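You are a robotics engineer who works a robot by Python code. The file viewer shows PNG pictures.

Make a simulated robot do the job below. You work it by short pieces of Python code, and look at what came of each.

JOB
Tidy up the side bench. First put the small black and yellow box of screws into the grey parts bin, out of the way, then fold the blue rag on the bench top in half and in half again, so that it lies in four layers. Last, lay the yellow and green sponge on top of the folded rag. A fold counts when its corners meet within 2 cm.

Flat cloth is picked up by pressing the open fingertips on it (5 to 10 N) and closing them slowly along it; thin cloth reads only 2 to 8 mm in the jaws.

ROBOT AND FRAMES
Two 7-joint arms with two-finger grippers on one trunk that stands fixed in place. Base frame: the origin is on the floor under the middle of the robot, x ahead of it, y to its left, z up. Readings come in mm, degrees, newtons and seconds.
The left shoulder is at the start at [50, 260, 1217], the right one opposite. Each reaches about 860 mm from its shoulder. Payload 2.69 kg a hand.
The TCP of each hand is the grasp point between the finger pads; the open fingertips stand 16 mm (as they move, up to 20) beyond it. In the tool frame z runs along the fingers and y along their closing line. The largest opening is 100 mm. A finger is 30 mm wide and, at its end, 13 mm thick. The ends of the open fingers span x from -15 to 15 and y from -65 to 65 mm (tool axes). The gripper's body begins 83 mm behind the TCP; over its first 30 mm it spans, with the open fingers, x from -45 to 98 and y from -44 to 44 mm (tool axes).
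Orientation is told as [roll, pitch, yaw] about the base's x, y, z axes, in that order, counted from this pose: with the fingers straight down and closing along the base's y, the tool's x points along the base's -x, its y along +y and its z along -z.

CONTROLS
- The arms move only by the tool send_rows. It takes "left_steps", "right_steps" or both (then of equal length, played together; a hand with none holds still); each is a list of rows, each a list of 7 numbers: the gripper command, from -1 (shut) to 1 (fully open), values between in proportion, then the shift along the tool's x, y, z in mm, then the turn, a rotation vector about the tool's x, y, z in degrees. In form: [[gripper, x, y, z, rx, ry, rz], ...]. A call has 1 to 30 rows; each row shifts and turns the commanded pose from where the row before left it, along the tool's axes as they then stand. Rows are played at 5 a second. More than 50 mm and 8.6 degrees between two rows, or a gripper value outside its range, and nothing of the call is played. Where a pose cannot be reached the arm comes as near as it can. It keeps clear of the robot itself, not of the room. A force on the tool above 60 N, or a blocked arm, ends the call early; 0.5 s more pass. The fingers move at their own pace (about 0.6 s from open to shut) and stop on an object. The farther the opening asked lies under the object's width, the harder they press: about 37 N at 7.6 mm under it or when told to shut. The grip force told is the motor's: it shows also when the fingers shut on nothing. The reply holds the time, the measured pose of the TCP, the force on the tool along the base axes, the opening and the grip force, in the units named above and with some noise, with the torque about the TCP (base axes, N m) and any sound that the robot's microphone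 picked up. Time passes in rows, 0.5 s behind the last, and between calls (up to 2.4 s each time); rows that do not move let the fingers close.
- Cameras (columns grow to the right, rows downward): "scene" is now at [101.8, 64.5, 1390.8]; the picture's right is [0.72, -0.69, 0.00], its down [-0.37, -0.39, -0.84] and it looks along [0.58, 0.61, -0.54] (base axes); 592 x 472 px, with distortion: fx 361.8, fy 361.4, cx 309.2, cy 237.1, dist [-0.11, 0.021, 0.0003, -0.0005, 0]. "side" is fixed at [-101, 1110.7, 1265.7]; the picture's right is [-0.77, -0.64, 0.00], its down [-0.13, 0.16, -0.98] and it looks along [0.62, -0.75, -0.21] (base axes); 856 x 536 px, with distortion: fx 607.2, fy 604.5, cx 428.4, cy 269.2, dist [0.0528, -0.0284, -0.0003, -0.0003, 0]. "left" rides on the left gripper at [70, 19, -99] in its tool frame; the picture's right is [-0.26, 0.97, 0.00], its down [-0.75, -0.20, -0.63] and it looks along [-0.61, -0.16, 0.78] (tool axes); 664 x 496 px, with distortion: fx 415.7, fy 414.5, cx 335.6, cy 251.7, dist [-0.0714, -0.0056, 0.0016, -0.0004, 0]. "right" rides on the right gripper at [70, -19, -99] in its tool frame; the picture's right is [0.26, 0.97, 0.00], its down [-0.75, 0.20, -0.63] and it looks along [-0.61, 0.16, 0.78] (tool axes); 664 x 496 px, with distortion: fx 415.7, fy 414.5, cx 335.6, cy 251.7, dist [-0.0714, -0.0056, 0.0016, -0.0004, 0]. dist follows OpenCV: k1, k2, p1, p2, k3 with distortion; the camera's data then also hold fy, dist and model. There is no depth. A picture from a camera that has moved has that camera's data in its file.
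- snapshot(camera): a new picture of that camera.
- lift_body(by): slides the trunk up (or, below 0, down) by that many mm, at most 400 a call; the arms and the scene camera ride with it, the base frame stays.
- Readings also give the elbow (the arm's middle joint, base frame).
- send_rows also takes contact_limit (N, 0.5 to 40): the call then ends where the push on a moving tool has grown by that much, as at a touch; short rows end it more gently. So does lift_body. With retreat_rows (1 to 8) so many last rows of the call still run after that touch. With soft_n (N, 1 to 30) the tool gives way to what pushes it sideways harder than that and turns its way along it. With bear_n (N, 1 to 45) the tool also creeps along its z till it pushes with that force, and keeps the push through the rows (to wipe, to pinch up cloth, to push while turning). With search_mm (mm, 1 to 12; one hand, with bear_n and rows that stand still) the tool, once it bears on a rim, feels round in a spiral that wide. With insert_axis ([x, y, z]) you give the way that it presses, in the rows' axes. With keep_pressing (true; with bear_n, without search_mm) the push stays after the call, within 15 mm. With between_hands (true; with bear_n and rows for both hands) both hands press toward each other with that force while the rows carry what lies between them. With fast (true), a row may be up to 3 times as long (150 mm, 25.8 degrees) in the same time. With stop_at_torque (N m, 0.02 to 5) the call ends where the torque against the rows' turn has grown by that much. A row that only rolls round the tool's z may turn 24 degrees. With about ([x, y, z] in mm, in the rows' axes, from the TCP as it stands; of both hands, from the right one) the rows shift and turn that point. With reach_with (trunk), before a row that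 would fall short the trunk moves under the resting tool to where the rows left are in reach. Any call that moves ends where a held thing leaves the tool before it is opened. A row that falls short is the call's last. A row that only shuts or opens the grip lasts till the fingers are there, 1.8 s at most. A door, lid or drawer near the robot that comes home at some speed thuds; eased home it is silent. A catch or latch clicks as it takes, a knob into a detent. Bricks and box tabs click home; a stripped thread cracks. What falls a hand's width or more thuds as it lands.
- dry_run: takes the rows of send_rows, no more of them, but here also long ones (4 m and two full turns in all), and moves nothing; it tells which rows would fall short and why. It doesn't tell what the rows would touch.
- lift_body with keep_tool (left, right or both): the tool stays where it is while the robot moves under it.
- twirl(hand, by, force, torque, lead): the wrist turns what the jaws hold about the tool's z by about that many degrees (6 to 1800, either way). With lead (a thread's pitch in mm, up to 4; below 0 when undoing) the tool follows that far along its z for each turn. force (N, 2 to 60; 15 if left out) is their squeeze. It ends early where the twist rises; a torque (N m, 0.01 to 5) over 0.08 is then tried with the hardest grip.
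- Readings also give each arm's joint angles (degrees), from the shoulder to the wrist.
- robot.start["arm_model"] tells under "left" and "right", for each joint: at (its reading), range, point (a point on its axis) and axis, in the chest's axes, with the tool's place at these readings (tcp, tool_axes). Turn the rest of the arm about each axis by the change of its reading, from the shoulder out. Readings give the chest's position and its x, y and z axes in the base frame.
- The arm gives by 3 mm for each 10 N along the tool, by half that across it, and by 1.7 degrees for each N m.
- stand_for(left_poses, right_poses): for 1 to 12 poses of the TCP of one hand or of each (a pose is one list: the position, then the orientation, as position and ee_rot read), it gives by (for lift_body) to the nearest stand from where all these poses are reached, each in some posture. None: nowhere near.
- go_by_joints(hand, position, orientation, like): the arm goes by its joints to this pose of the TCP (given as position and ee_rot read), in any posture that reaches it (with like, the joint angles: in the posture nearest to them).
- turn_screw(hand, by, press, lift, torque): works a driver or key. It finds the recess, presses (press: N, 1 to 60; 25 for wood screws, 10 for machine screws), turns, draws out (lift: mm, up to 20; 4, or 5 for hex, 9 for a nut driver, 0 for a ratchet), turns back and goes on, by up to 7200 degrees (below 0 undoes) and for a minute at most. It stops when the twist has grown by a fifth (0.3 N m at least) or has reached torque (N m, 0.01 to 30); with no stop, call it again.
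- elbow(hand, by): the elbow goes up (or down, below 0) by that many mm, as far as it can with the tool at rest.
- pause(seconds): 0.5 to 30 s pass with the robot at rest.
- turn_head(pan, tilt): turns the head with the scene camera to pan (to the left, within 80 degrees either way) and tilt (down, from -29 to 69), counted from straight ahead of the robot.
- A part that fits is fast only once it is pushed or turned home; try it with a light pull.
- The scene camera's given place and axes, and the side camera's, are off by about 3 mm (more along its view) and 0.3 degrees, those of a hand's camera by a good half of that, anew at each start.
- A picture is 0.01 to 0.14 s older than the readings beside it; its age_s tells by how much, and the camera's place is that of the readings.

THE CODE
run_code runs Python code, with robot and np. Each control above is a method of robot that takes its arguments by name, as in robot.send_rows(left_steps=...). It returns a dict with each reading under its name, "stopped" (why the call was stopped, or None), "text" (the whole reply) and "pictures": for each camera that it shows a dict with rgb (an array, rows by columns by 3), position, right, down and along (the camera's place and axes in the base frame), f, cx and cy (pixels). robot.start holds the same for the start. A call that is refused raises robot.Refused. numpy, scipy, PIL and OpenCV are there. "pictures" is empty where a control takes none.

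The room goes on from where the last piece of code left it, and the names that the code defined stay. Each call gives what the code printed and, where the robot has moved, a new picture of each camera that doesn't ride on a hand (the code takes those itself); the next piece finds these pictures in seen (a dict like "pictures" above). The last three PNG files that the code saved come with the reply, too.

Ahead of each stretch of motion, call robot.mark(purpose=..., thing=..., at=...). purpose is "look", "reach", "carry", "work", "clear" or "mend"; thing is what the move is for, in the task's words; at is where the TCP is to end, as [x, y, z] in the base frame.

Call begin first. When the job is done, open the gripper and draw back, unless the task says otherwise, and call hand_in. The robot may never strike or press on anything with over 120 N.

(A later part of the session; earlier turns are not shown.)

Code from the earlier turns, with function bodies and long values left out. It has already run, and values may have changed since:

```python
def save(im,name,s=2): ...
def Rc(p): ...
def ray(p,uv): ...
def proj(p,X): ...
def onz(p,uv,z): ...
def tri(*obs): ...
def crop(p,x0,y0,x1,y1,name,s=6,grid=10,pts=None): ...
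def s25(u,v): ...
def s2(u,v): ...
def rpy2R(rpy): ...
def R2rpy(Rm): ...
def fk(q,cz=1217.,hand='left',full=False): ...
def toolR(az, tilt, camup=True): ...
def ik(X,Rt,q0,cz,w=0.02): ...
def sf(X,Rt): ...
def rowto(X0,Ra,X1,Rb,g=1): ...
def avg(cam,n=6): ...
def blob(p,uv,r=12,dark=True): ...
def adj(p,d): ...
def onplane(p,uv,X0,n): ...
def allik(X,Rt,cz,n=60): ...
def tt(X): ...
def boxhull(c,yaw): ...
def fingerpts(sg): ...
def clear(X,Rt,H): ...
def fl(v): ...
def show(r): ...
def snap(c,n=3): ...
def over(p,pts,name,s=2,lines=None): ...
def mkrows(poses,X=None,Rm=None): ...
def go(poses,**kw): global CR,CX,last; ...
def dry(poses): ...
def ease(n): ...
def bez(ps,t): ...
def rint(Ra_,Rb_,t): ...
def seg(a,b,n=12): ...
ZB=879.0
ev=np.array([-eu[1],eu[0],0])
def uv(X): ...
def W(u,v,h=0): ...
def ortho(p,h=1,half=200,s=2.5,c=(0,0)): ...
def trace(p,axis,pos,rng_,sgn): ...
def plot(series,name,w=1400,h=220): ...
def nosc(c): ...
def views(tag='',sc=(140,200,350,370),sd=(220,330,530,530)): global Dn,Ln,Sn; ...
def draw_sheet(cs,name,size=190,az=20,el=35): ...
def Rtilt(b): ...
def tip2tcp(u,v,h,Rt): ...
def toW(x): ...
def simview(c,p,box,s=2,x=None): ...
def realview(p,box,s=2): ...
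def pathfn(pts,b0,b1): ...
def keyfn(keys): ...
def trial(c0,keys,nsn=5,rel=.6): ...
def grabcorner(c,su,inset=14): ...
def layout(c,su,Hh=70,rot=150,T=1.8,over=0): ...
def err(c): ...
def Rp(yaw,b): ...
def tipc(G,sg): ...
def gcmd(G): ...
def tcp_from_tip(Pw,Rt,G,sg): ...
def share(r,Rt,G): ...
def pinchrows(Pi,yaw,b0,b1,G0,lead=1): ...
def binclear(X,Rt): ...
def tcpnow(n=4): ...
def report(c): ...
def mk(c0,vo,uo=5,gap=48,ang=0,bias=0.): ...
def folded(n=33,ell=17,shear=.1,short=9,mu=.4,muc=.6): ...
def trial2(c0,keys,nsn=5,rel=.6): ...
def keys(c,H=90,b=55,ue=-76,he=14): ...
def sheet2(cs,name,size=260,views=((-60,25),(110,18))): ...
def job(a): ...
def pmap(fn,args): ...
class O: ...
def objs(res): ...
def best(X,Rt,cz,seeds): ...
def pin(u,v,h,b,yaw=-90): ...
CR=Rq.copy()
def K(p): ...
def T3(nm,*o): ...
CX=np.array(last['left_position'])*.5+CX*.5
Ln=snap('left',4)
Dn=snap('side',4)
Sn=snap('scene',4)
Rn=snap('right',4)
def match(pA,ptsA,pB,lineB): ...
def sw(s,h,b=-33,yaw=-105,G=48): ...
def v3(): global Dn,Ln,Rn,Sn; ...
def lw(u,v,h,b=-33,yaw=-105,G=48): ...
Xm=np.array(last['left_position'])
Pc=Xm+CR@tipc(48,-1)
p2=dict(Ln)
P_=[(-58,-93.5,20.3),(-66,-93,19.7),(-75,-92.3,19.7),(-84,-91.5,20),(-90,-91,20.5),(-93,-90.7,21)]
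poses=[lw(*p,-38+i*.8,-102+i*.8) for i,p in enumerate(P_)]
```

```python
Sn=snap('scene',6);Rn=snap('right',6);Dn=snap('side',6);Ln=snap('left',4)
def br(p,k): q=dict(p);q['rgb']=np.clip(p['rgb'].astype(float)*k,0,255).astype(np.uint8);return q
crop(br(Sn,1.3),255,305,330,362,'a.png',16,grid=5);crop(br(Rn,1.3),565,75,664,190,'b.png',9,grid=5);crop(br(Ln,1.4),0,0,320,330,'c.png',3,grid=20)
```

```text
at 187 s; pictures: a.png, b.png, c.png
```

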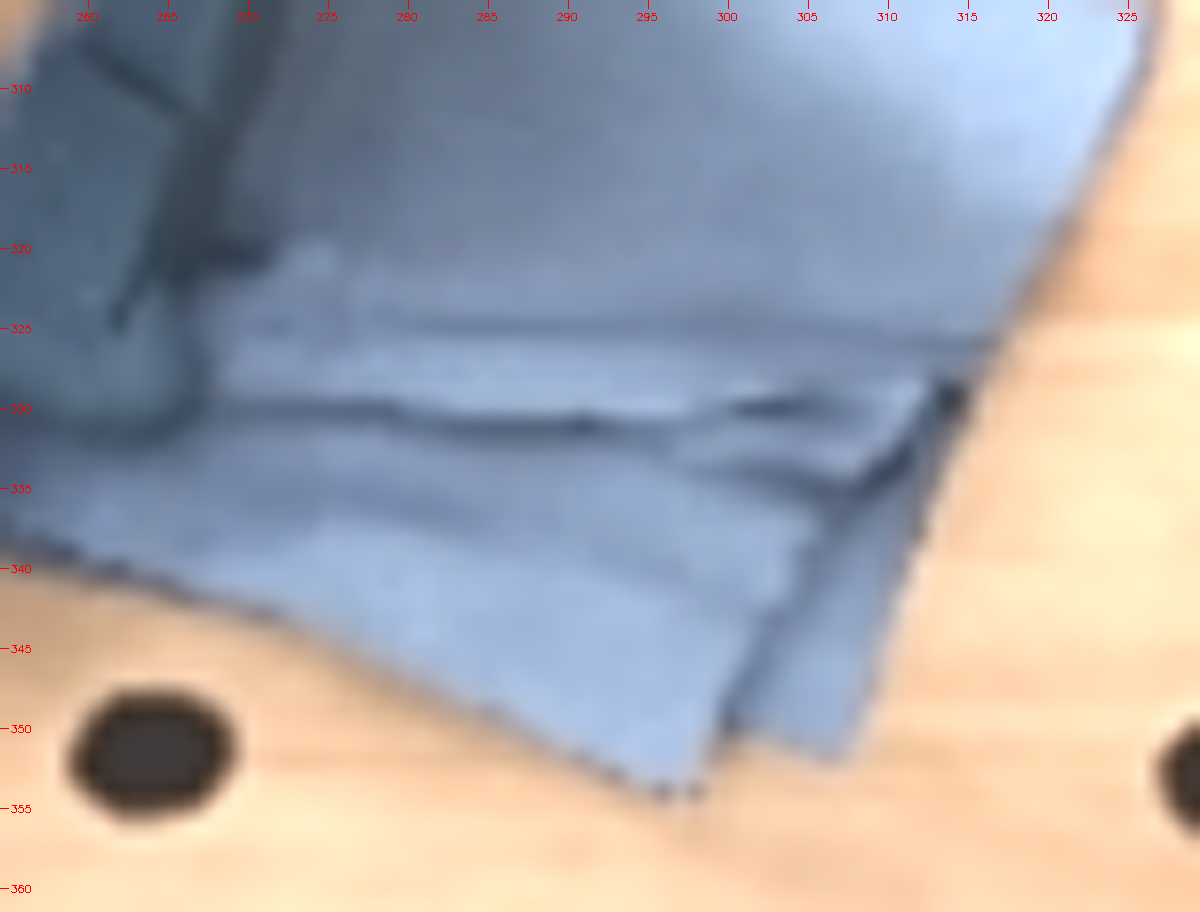

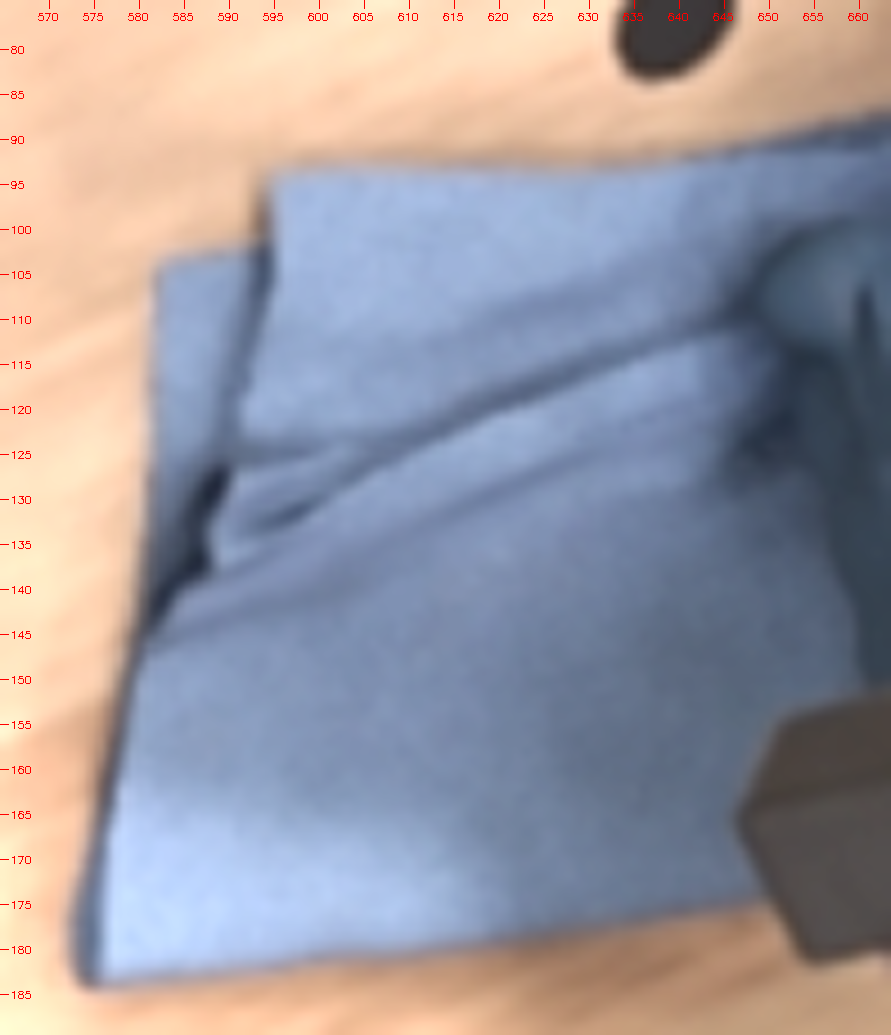

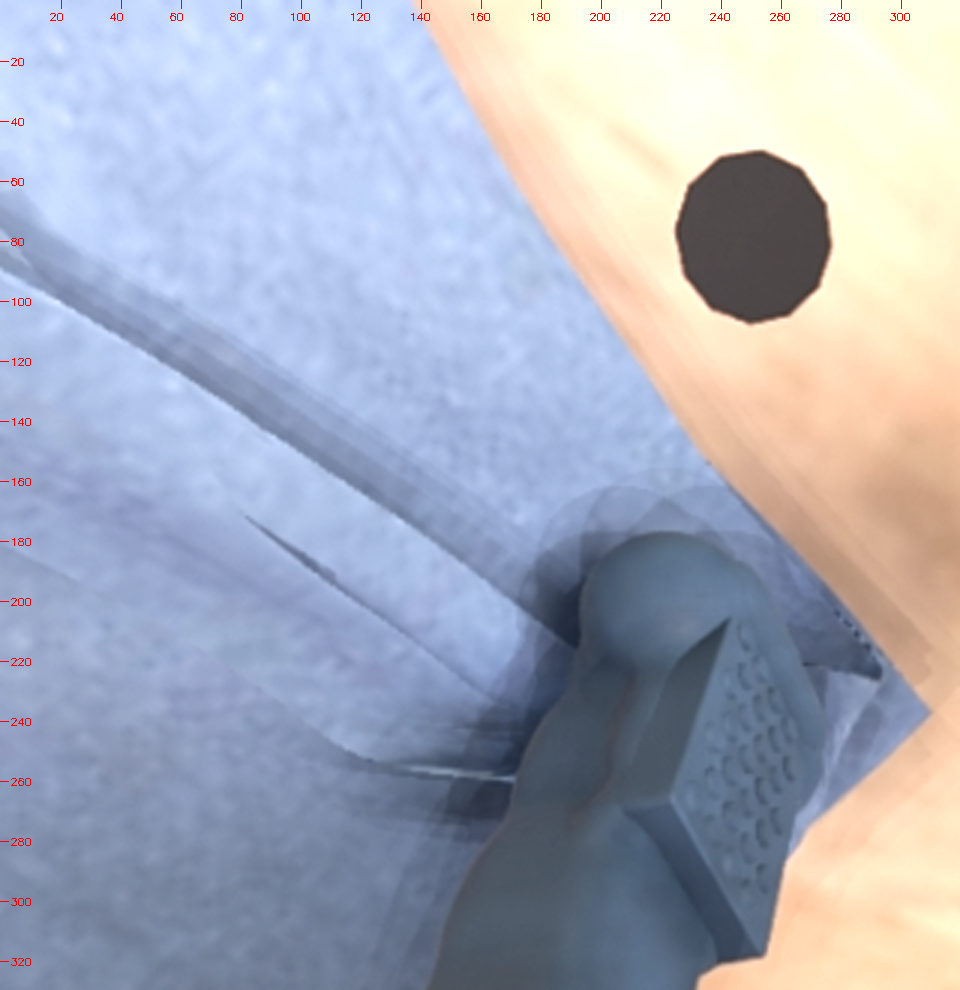

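```python
Ft=T3('F_top',(Sn,(297.8,355)),(Rn,(594,93.3)),(Dn,(493.7,395.5)))
print('Nlow',uv(onz(Sn,(307.6,352.8),ZB+.7)),uv(onz(Rn,(581.8,103.5),ZB+.7)))
T3('F_low',(Sn,(316.5,327)),(Rn,(580.7,146)))
T3('wiggle top',(Sn,(312.5,328)),(Rn,(588,137)),(Dn,(461,379.5)))
T3('crease end',(Sn,(308,334.5)),(Rn,(590,126)),(Dn,(468,385)))
T3('apex open',(Sn,(327.3,304.5)),(Rn,(574.5,184)))
match(Ln,[(2,90),(60,123),(120,162),(190,214)],Sn,[(297,331),(290,330.5),(282,330),(275,329.5),(268,329.5),(264,329.5)])
for p in((0,181),(60,212),(110,248),(140,256),(170,259)): print('low edge',p,[np.round(uv(onz(Ln,p,ZB+h))[:2]).tolist() for h in(4,8,12)])
for p in((138,0),(180,70),(235,153),(292,222)): print('flap edge',p,[np.round(uv(onz(Ln,p,ZB+h))[:2]).tolist() for h in(4,8,12)])
save(ortho(br(Rn,1.3),6,90,5.5,(-45,-125)),'a.png',1);save(ortho(br(Sn,1.3),6,90,5.5,(-45,-125)),'b.png',1)
```

```text
F_top [-105.6 -180.3    0.9] [0.4, 0.4, 0.6]
Nlow [ -93.8 -193.8    0.7] [ -92.9 -193.1    0.7]
F_low [ -34.3 -183.     5.2] [0.7, 0.7]
wiggle top [ -52.5 -183.4   18.8] [0.2, 0.7, 0.5]
crease end [ -64.8 -180.5   12.3] [0.2, 0.9, 0.7]
apex open [  22.4 -180.6   12.8] [0.2, 0.2]
(2, 90) [297. 331.] [ -63.4 -158.8   10.2] 1.5 side [463.7 391.7] right [604.7 126.2]
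(60, 123) [291. 331.] [ -68.  -146.5    9.7] 0.1 side [464.4 395.6] right [614.3 122.3]
(120, 162) [281. 330.] [ -73.4 -129.1    8.3] 0.3 side [464.8 401.6] right [627.3 117.4]
(190, 214) [266. 330.] [-79.8 -99.4   1.4] 0.1 side [463.5 415.1] right [646.7 109.8]
low edge (0, 181) [[-45.0, -142.0], [-46.0, -143.0], [-47.0, -143.0]]
low edge (60, 212) [[-51.0, -126.0], [-51.0, -127.0], [-52.0, -128.0]]
low edge (110, 248) [[-53.0, -108.0], [-54.0, -109.0], [-55.0, -111.0]]
low edge (140, 256) [[-58.0, -99.0], [-59.0, -101.0], [-59.0, -103.0]]
low edge (170, 259) [[-65.0, -91.0], [-65.0, -93.0], [-66.0, -96.0]]
flap edge (138, 0) [[-104.0, -161.0], [-103.0, -161.0], [-103.0, -161.0]]
flap edge (180, 70) [[-104.0, -140.0], [-103.0, -141.0], [-102.0, -142.0]]
flap edge (235, 153) [[-104.0, -109.0], [-104.0, -111.0], [-103.0, -112.0]]
flap edge (292, 222) [[-109.0, -72.0], [-108.0, -75.0], [-107.0, -78.0]]
at 187 s; pictures: a.png, b.png
```

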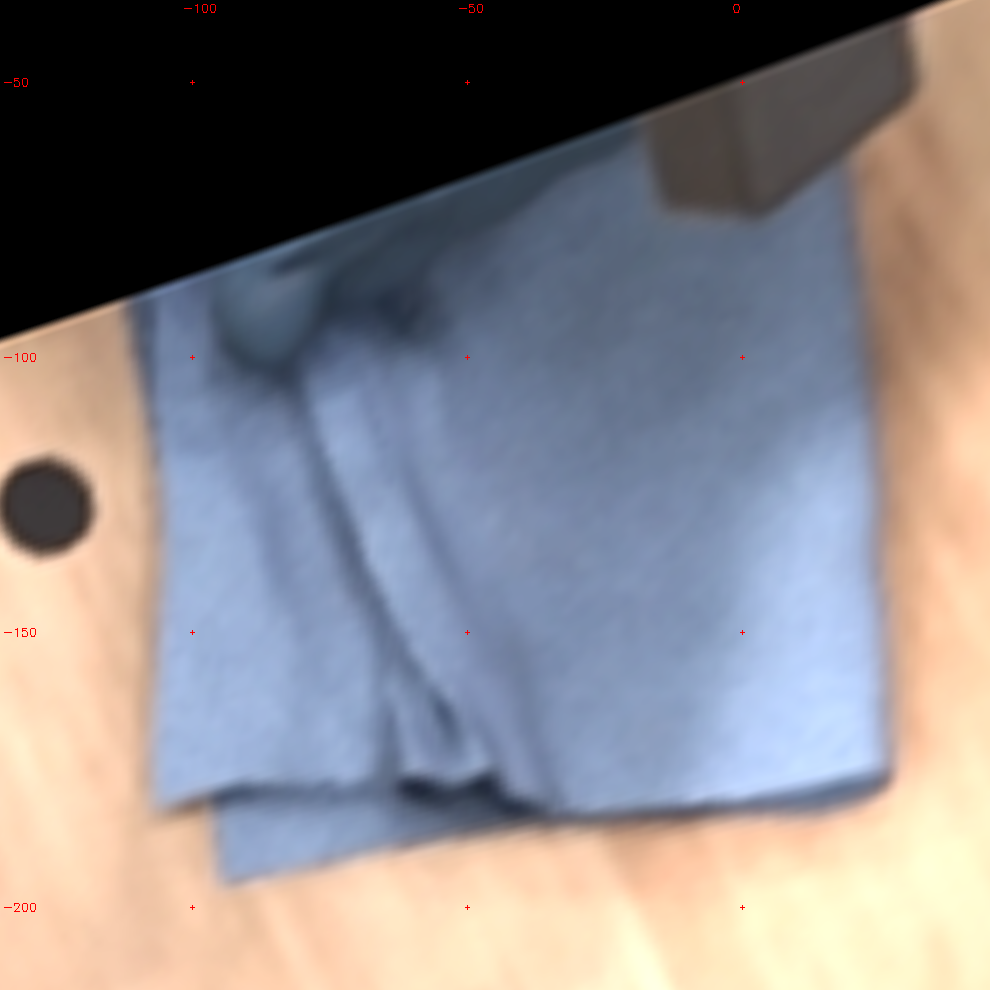

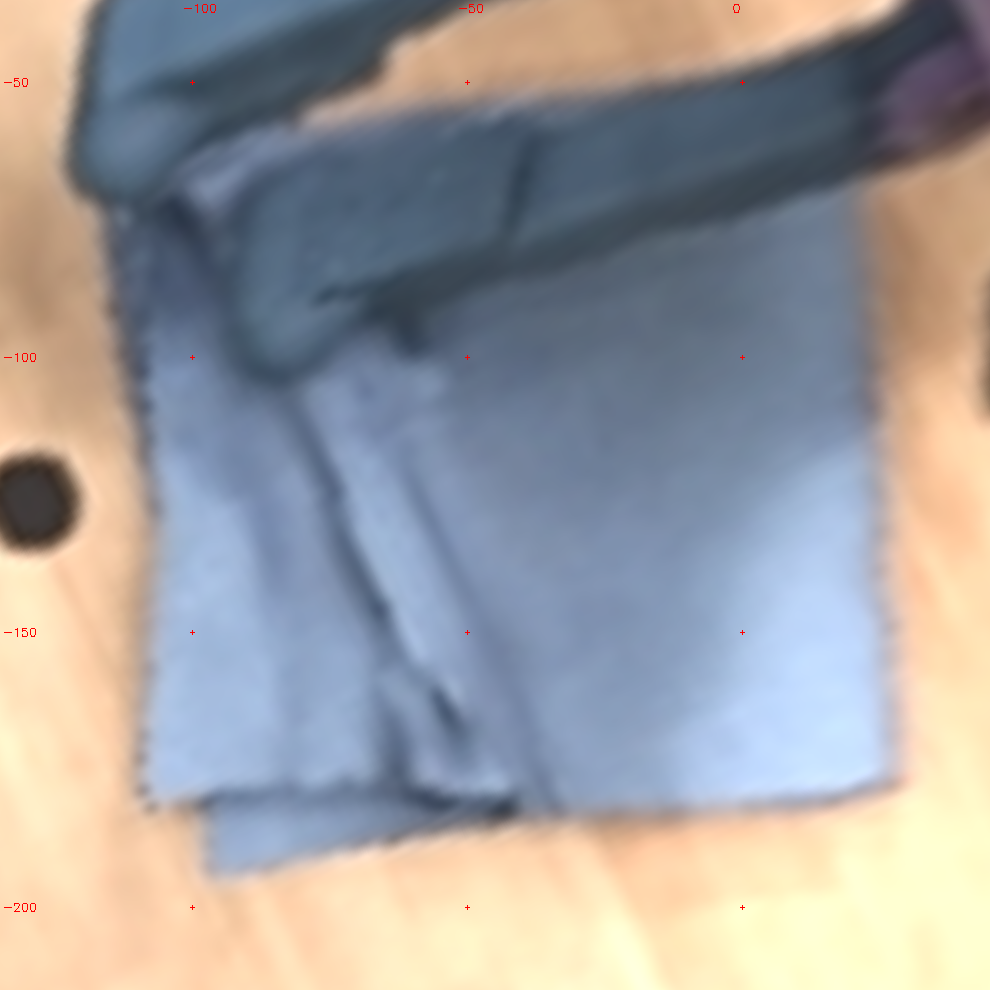

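```python
poses=[lw(-93,-90.5,26,-34,-98),lw(-91,-89,35,-32,-96),lw(-84,-84,43,-29,-92),lw(-75,-77,46,-26,-88),lw(-70,-72,44,-25,-86)]
robot.mark(purpose='mend',thing='blue rag',at=fl(poses[-1][1]))
go(poses);v3()
```

```text
stopped None; time 188.3; left_position [349.9, 481.2, 945.0]; left_ee_rot [25.0, -0.1, 114.6]; left_wrist_force [0.7, -0.4, -0.5]; left_ft_torque [0.05, -0.01, 0.0]; left_finger_gap 48.2; left_gripper_force 0.1; left_joint angles [97.1, 79.8, -112.9, 95.7, -74.4, 93.6, -51.4]; left_elbow [128.0, 580.3, 1222.4]; chest position [1.2, 0.6, 1218.4]; ["left joints allow a turn about the tool's z of: [120.0, -220.0]"]
at 188 s; pictures: scene, side, a.png, b.png, c.png
```

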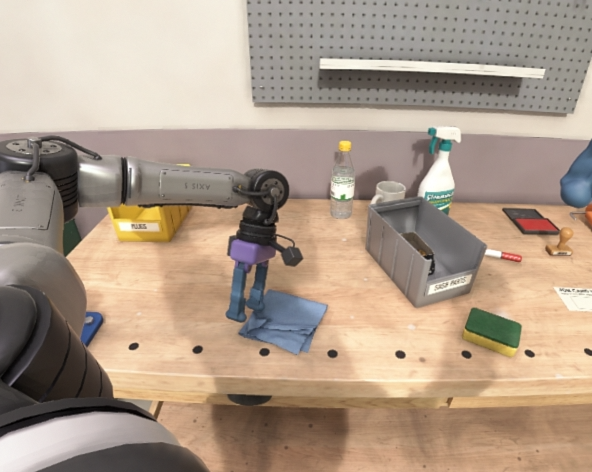

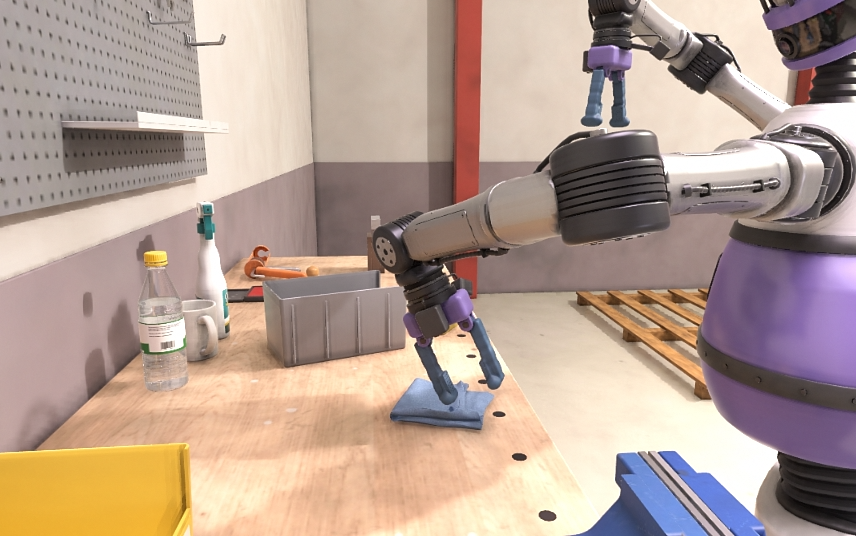

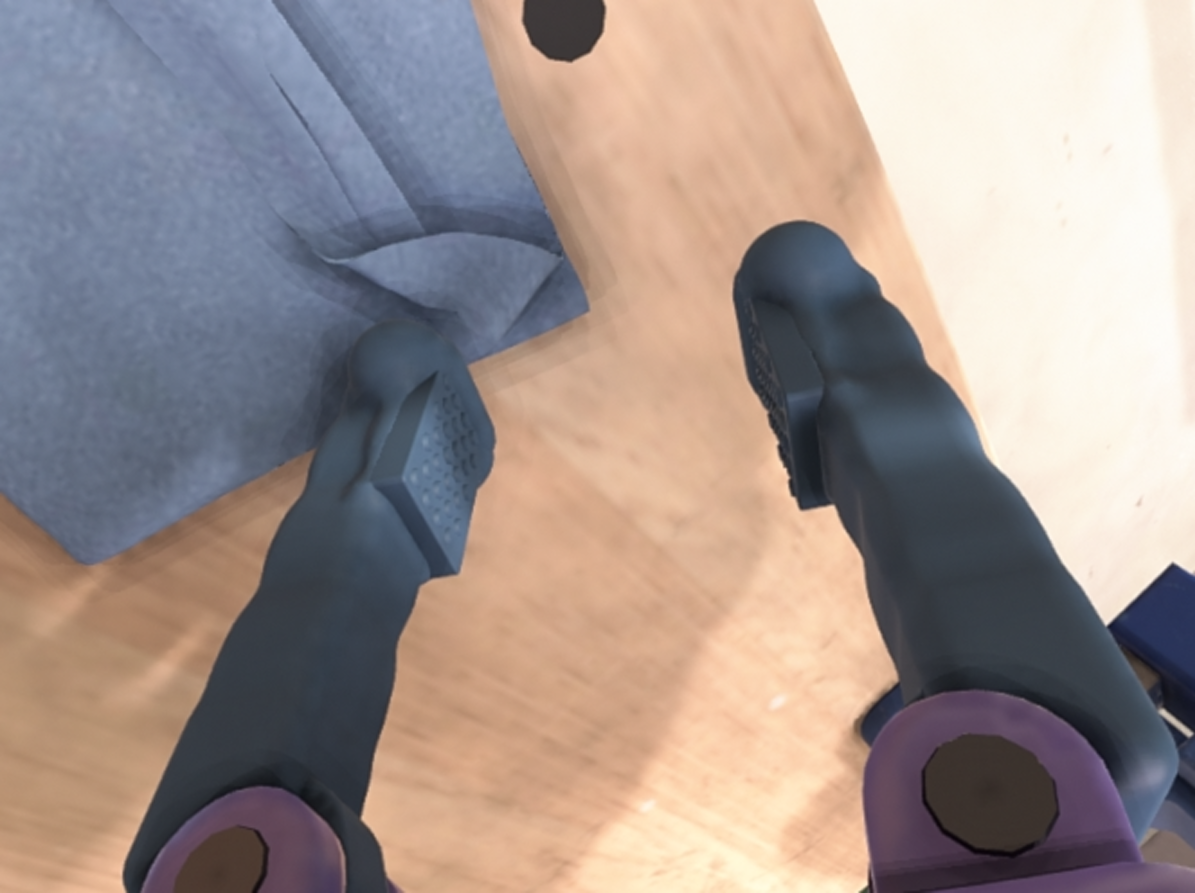

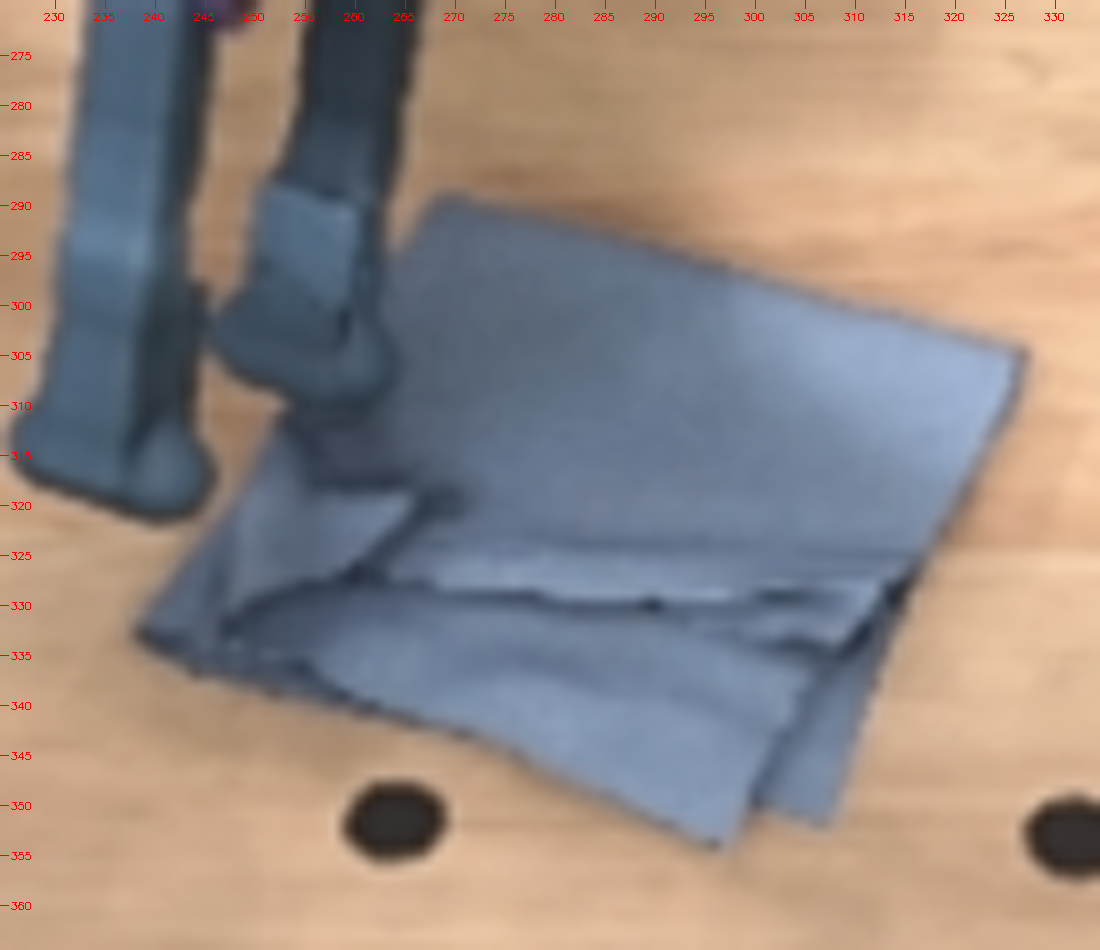

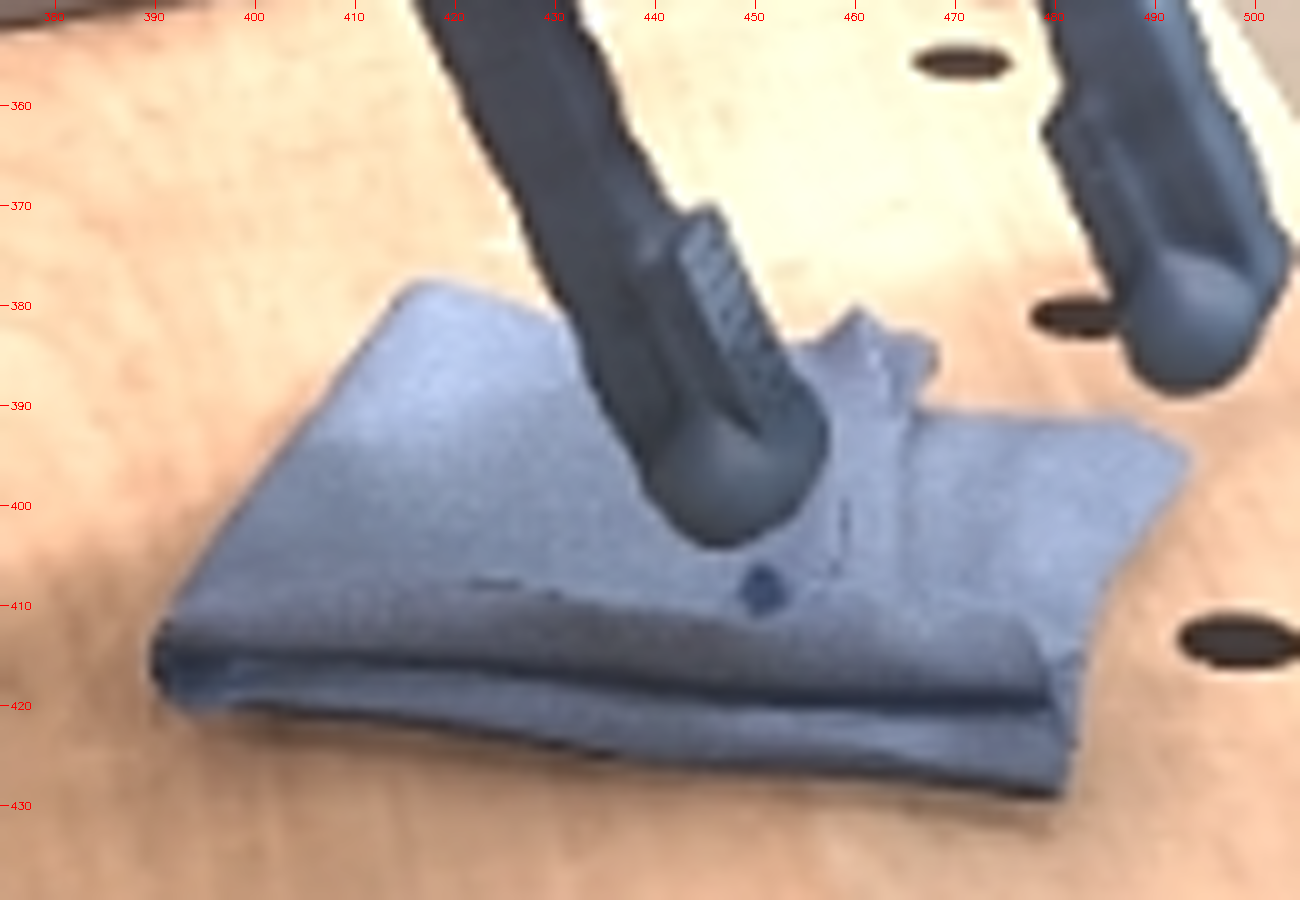

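```python
X0,R0=CX.copy(),CR.copy()
Rf=Rp(-83,-2);G0=6
Xh=tcp_from_tip(W(-44,-160,40),Rf,G0,1)
poses=[(gcmd(48+(G0-48)*min(1,t*1.1)),bez([X0,X0+np.array([0,0,8])-ev*25,Xh+np.array([0,0,22])+ev*10,Xh],t),rint(R0,Rf,t)) for t in ease(7)]
for g,X,Rt in poses: G=(g+1)*50;print(np.round(uv(X+Rt@tipc(G,-1))),np.round(uv(X+Rt@tipc(G,1))))
Lprev=Ln
robot.mark(purpose='mend',thing='blue rag',at=fl(Xh))
go(poses);v3();save(br(Ln,1.25)['rgb'],'a.png',1.8)
```

```text
[-70. -76.  46.] [-126.  -80.   71.]
[-66. -89.  51.] [-117.  -93.   70.]
[ -54. -109.   54.] [ -98. -113.   67.]
[ -38. -131.   53.] [ -73. -134.   60.]
[ -27. -147.   49.] [ -53. -150.   52.]
[ -23. -155.   43.] [ -45. -158.   44.]
[ -22. -157.   39.] [ -44. -160.   40.]
stopped None; time 190.2; left_position [434.6, 423.1, 927.1]; left_ee_rot [1.9, 0.2, 117.5]; left_wrist_force [-0.4, -0.8, -1.1]; left_ft_torque [-0.05, -0.01, 0.03]; left_finger_gap 6.2; left_gripper_force 0.0; left_joint angles [97.0, 72.1, -113.4, 103.5, -90.1, 74.1, -31.7]; left_elbow [167.2, 570.3, 1225.0]; chest position [1.0, 0.6, 1218.6]; ["left joints allow a turn about the tool's z of: [140.0, -200.0]"]
at 190 s; pictures: scene, side, b.png, c.png, a.png
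```

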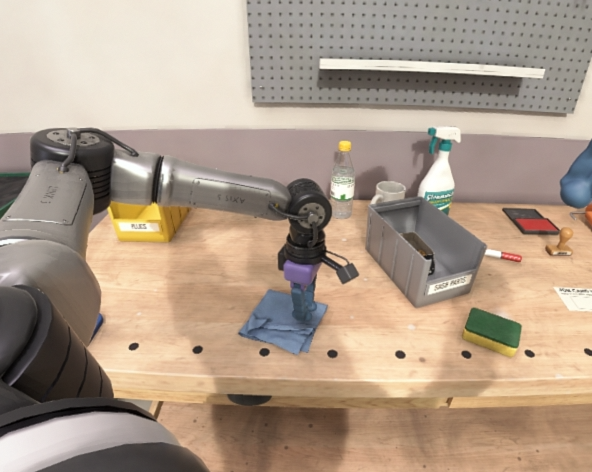

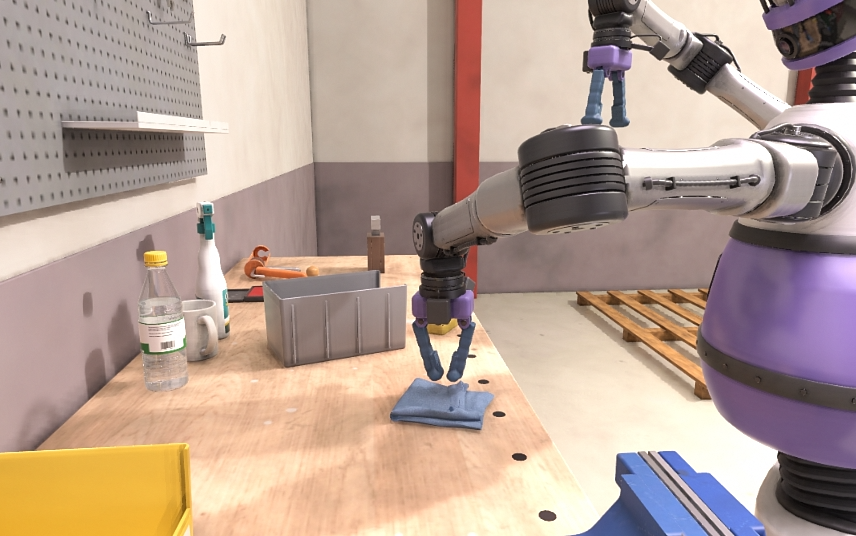

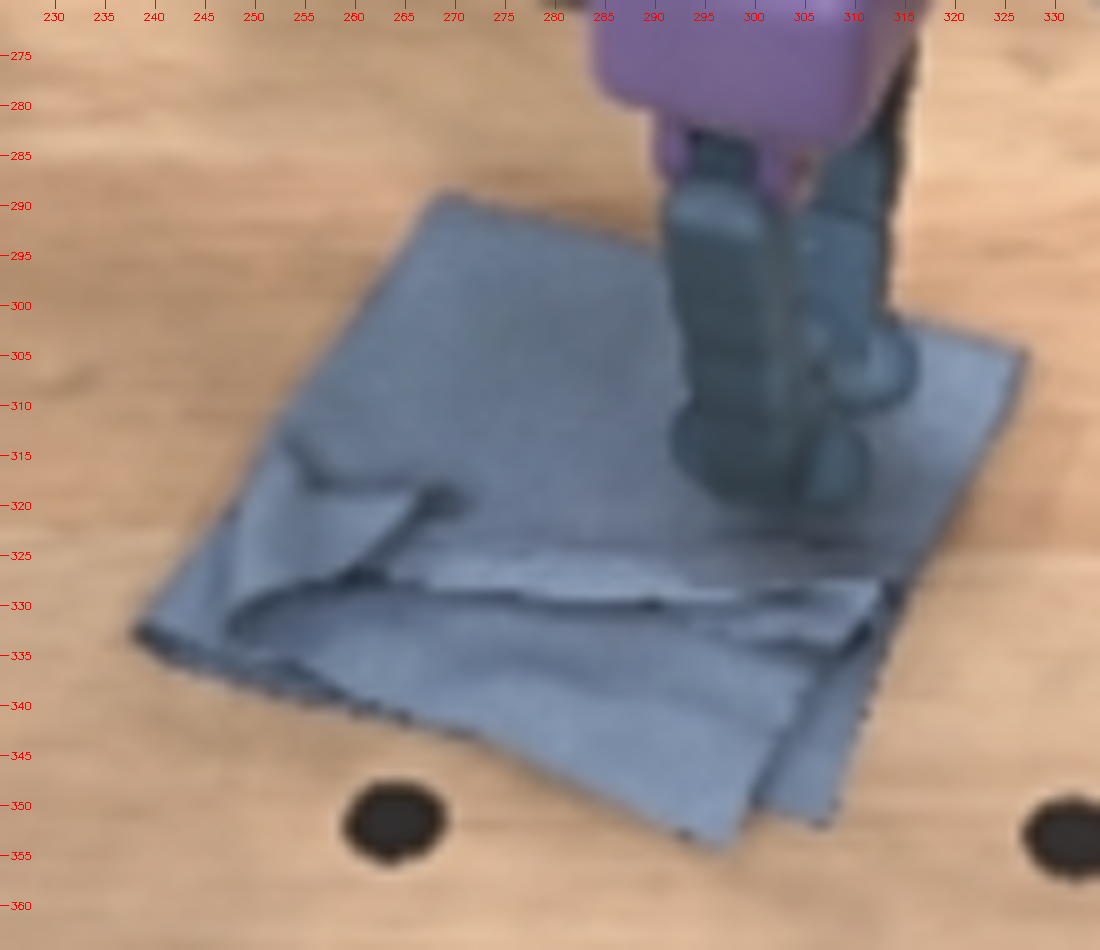

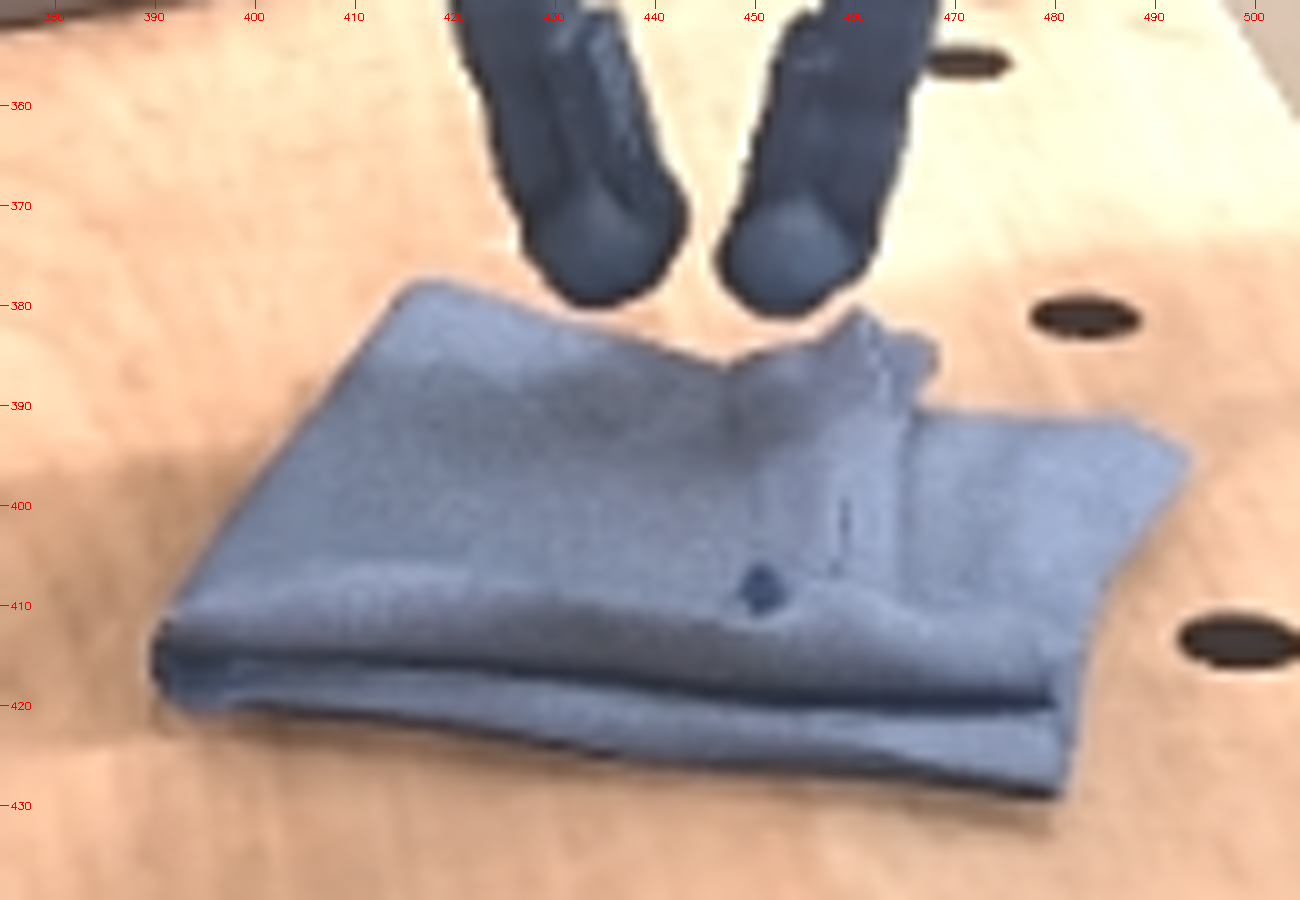

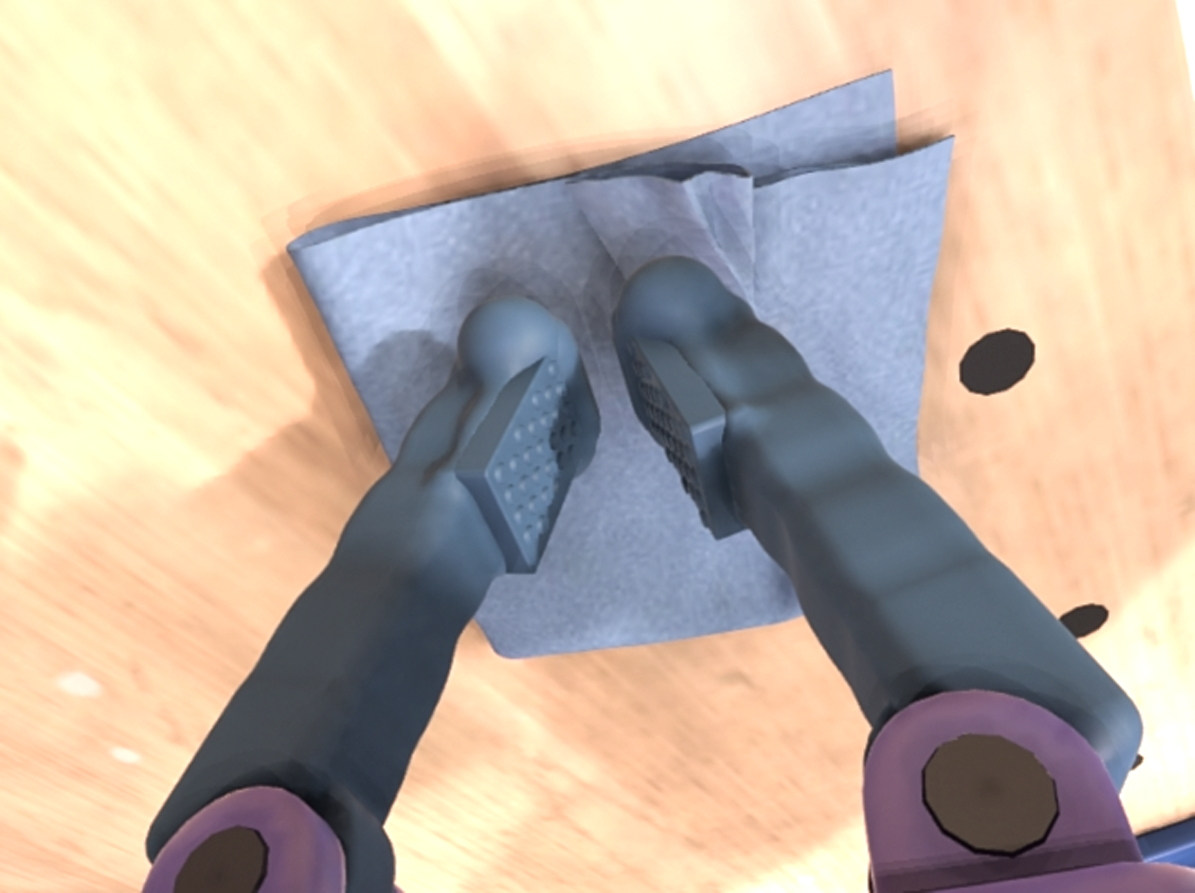

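```python
crop(br(Ln,1.2),290,25,545,200,'a.png',5)
print('Nlow',uv(onz(Ln,(495,38.5),ZB+.7)));T3('Ftop',(Ln,(530,75)),(Sn,(297.8,354.8)),(Rn,(594,93.3)))
for p in((316,100),(330,125),(348,154)): print('hem edge',p,[np.round(uv(onz(Ln,p,ZB+h))[:2],1).tolist() for h in(4,7)])
for p in((43,0),(100,43),(150,115)): print('hem edge prev',p,[np.round(uv(onz(Lprev,p,ZB+h))[:2],1).tolist() for h in(4,7)])
Xm=np.array(last['left_position']);print(uv(Xm+CR@tipc(6,1)),uv(CX+CR@tipc(6,1)))
save(ortho(br(Ln,1.2),5,55,9,(-60,-160)),'b.png',1)
```

```text
Nlow [ -91.1 -193.4    0.7]
Ftop [-105.  -179.7    0.1] [0.3, 0.5, 0.5]
hem edge (316, 100) [[-29.0, -182.1], [-29.2, -183.1]]
hem edge (330, 125) [[-32.5, -172.5], [-32.6, -173.6]]
hem edge (348, 154) [[-37.5, -160.2], [-37.5, -161.7]]
hem edge prev (43, 0) [[-39.4, -148.7], [-39.8, -148.6]]
hem edge prev (100, 43) [[-49.6, -132.3], [-49.8, -132.5]]
hem edge prev (150, 115) [[-54.8, -105.8], [-55.0, -106.5]]
[ -44.7 -158.4   39.1] [ -44. -160.   40.]
at 190 s; pictures: a.png, b.png
```

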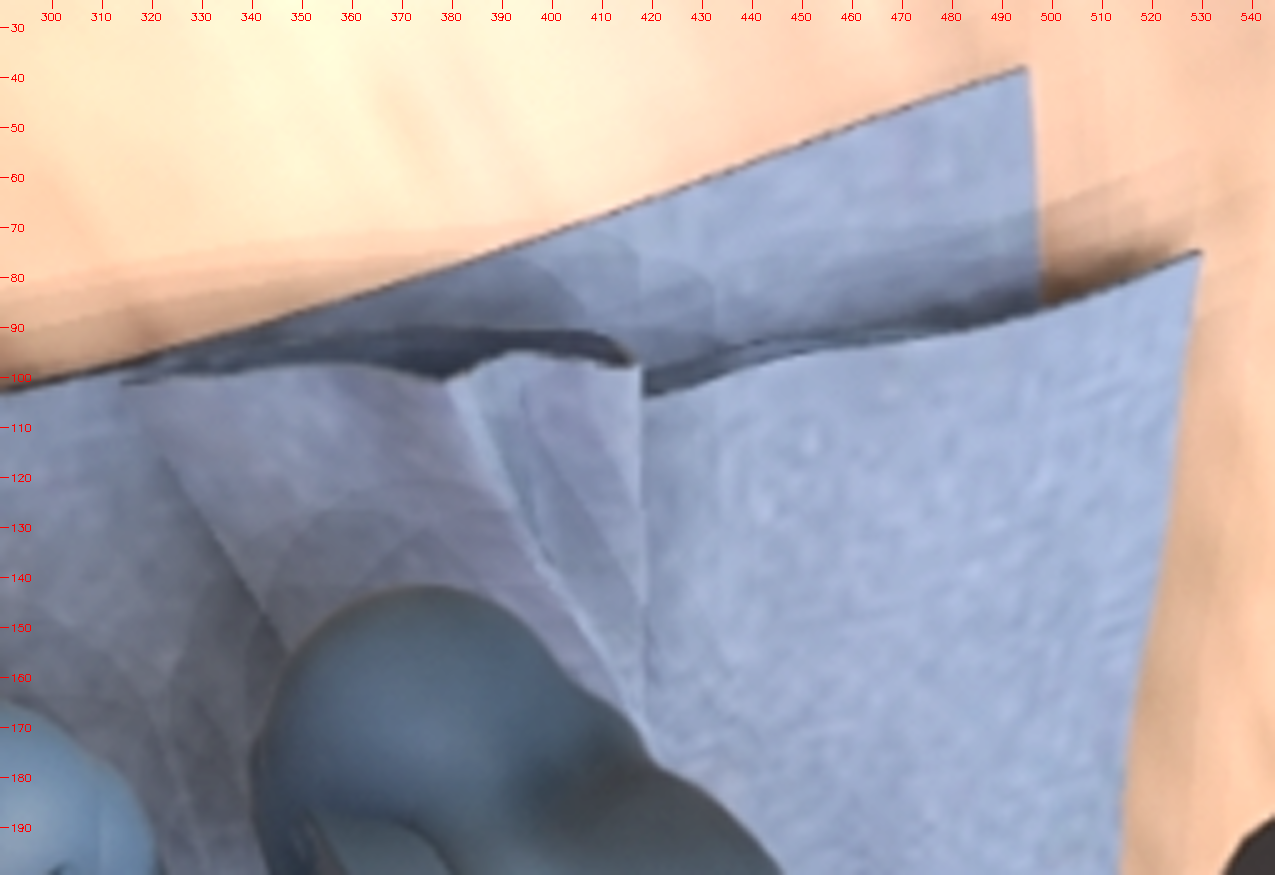

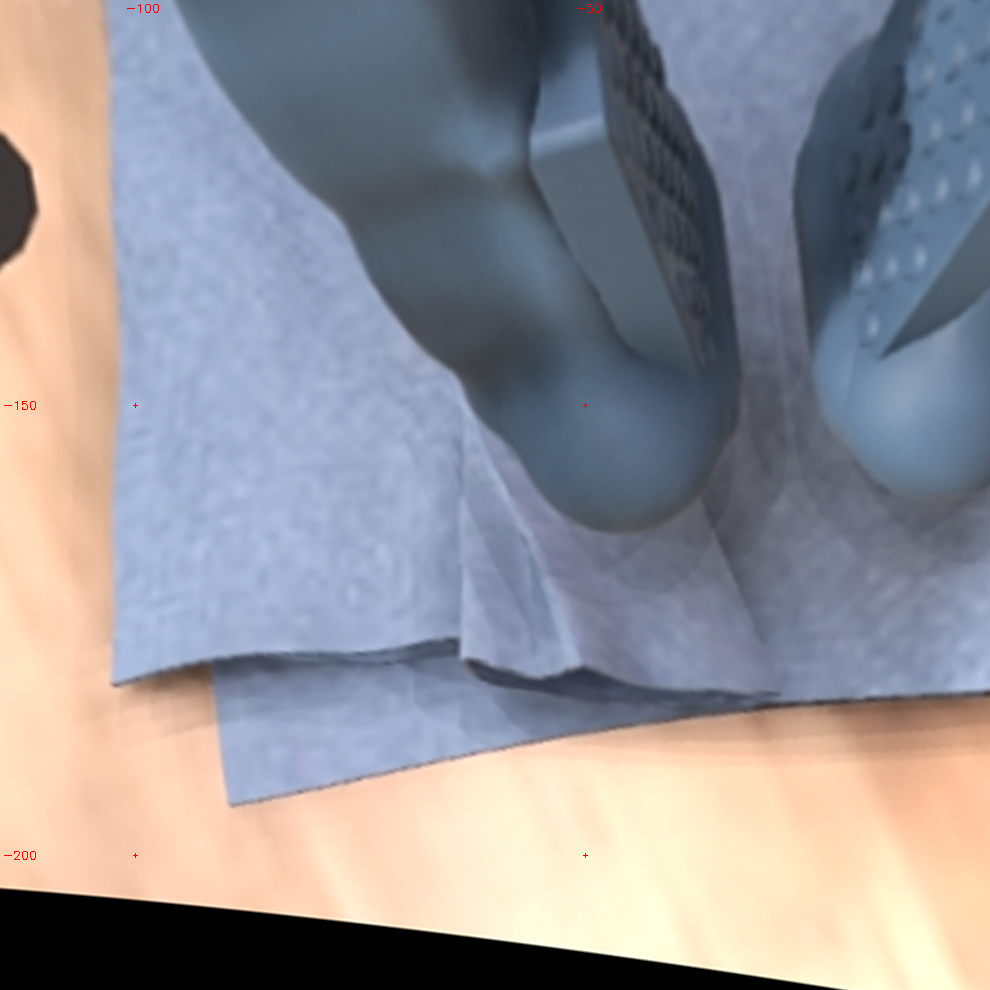

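```python
Xc=tcp_from_tip(W(-42.3,-160,16.5),Rf,6,1)
X0=CX.copy()
poses=[(gcmd(6),X0+(Xc-X0)*t,Rf) for t in ease(4)]
robot.mark(purpose='mend',thing='blue rag',at=fl(Xc-[0,0,4]))
go(poses)
r=go([(gcmd(6),CX,Rf)]*5,bear_n=7)
Rm=rpy2R(r['left_ee_rot']);print(uv(CX+Rm@tipc(6,1)),uv(CX+Rm@tipc(6,-1)));share(r,Rm,6)
v3();save(br(Ln,1.2)['rgb'],'a.png',1.8)
```

```text
stopped None; time 191.2; left_position [436.1, 424.0, 903.1]; left_ee_rot [2.0, 0.1, 117.4]; left_wrist_force [0.0, 0.4, 0.2]; left_ft_torque [0.0, -0.01, 0.0]; left_finger_gap 6.2; left_gripper_force 0.1; left_joint angles [94.0, 71.0, -114.1, 102.0, -91.2, 70.9, -32.0]; left_elbow [176.5, 567.1, 1220.1]; chest position [1.1, 0.5, 1218.6]; ["left joints allow a turn about the tool's z of: [140.0, -200.0]"]
stopped None; time 192.4; left_position [436.7, 424.7, 899.4]; left_ee_rot [1.8, 0.3, 117.4]; left_wrist_force [-1.5, 0.9, 7.3]; left_ft_torque [0.0, 0.0, 0.0]; left_finger_gap 6.2; left_gripper_force 0.1; left_joint angles [93.4, 70.9, -114.1, 101.7, -91.5, 70.2, -31.9]; left_elbow [176.5, 563.3, 1218.1]; chest position [0.4, 0.1, 1218.6]; ["left joints allow a turn about the tool's z of: [140.0, -200.0]"]
[ -23.8 -168.2   16.4] [ -34.4 -151.2    7.3]
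F tool [-0.4  1.4 -7.4] load at tool x,y 1.0 -3.4 tips at +- 11.0
at 192 s; pictures: scene, side, b.png, c.png, a.png
```

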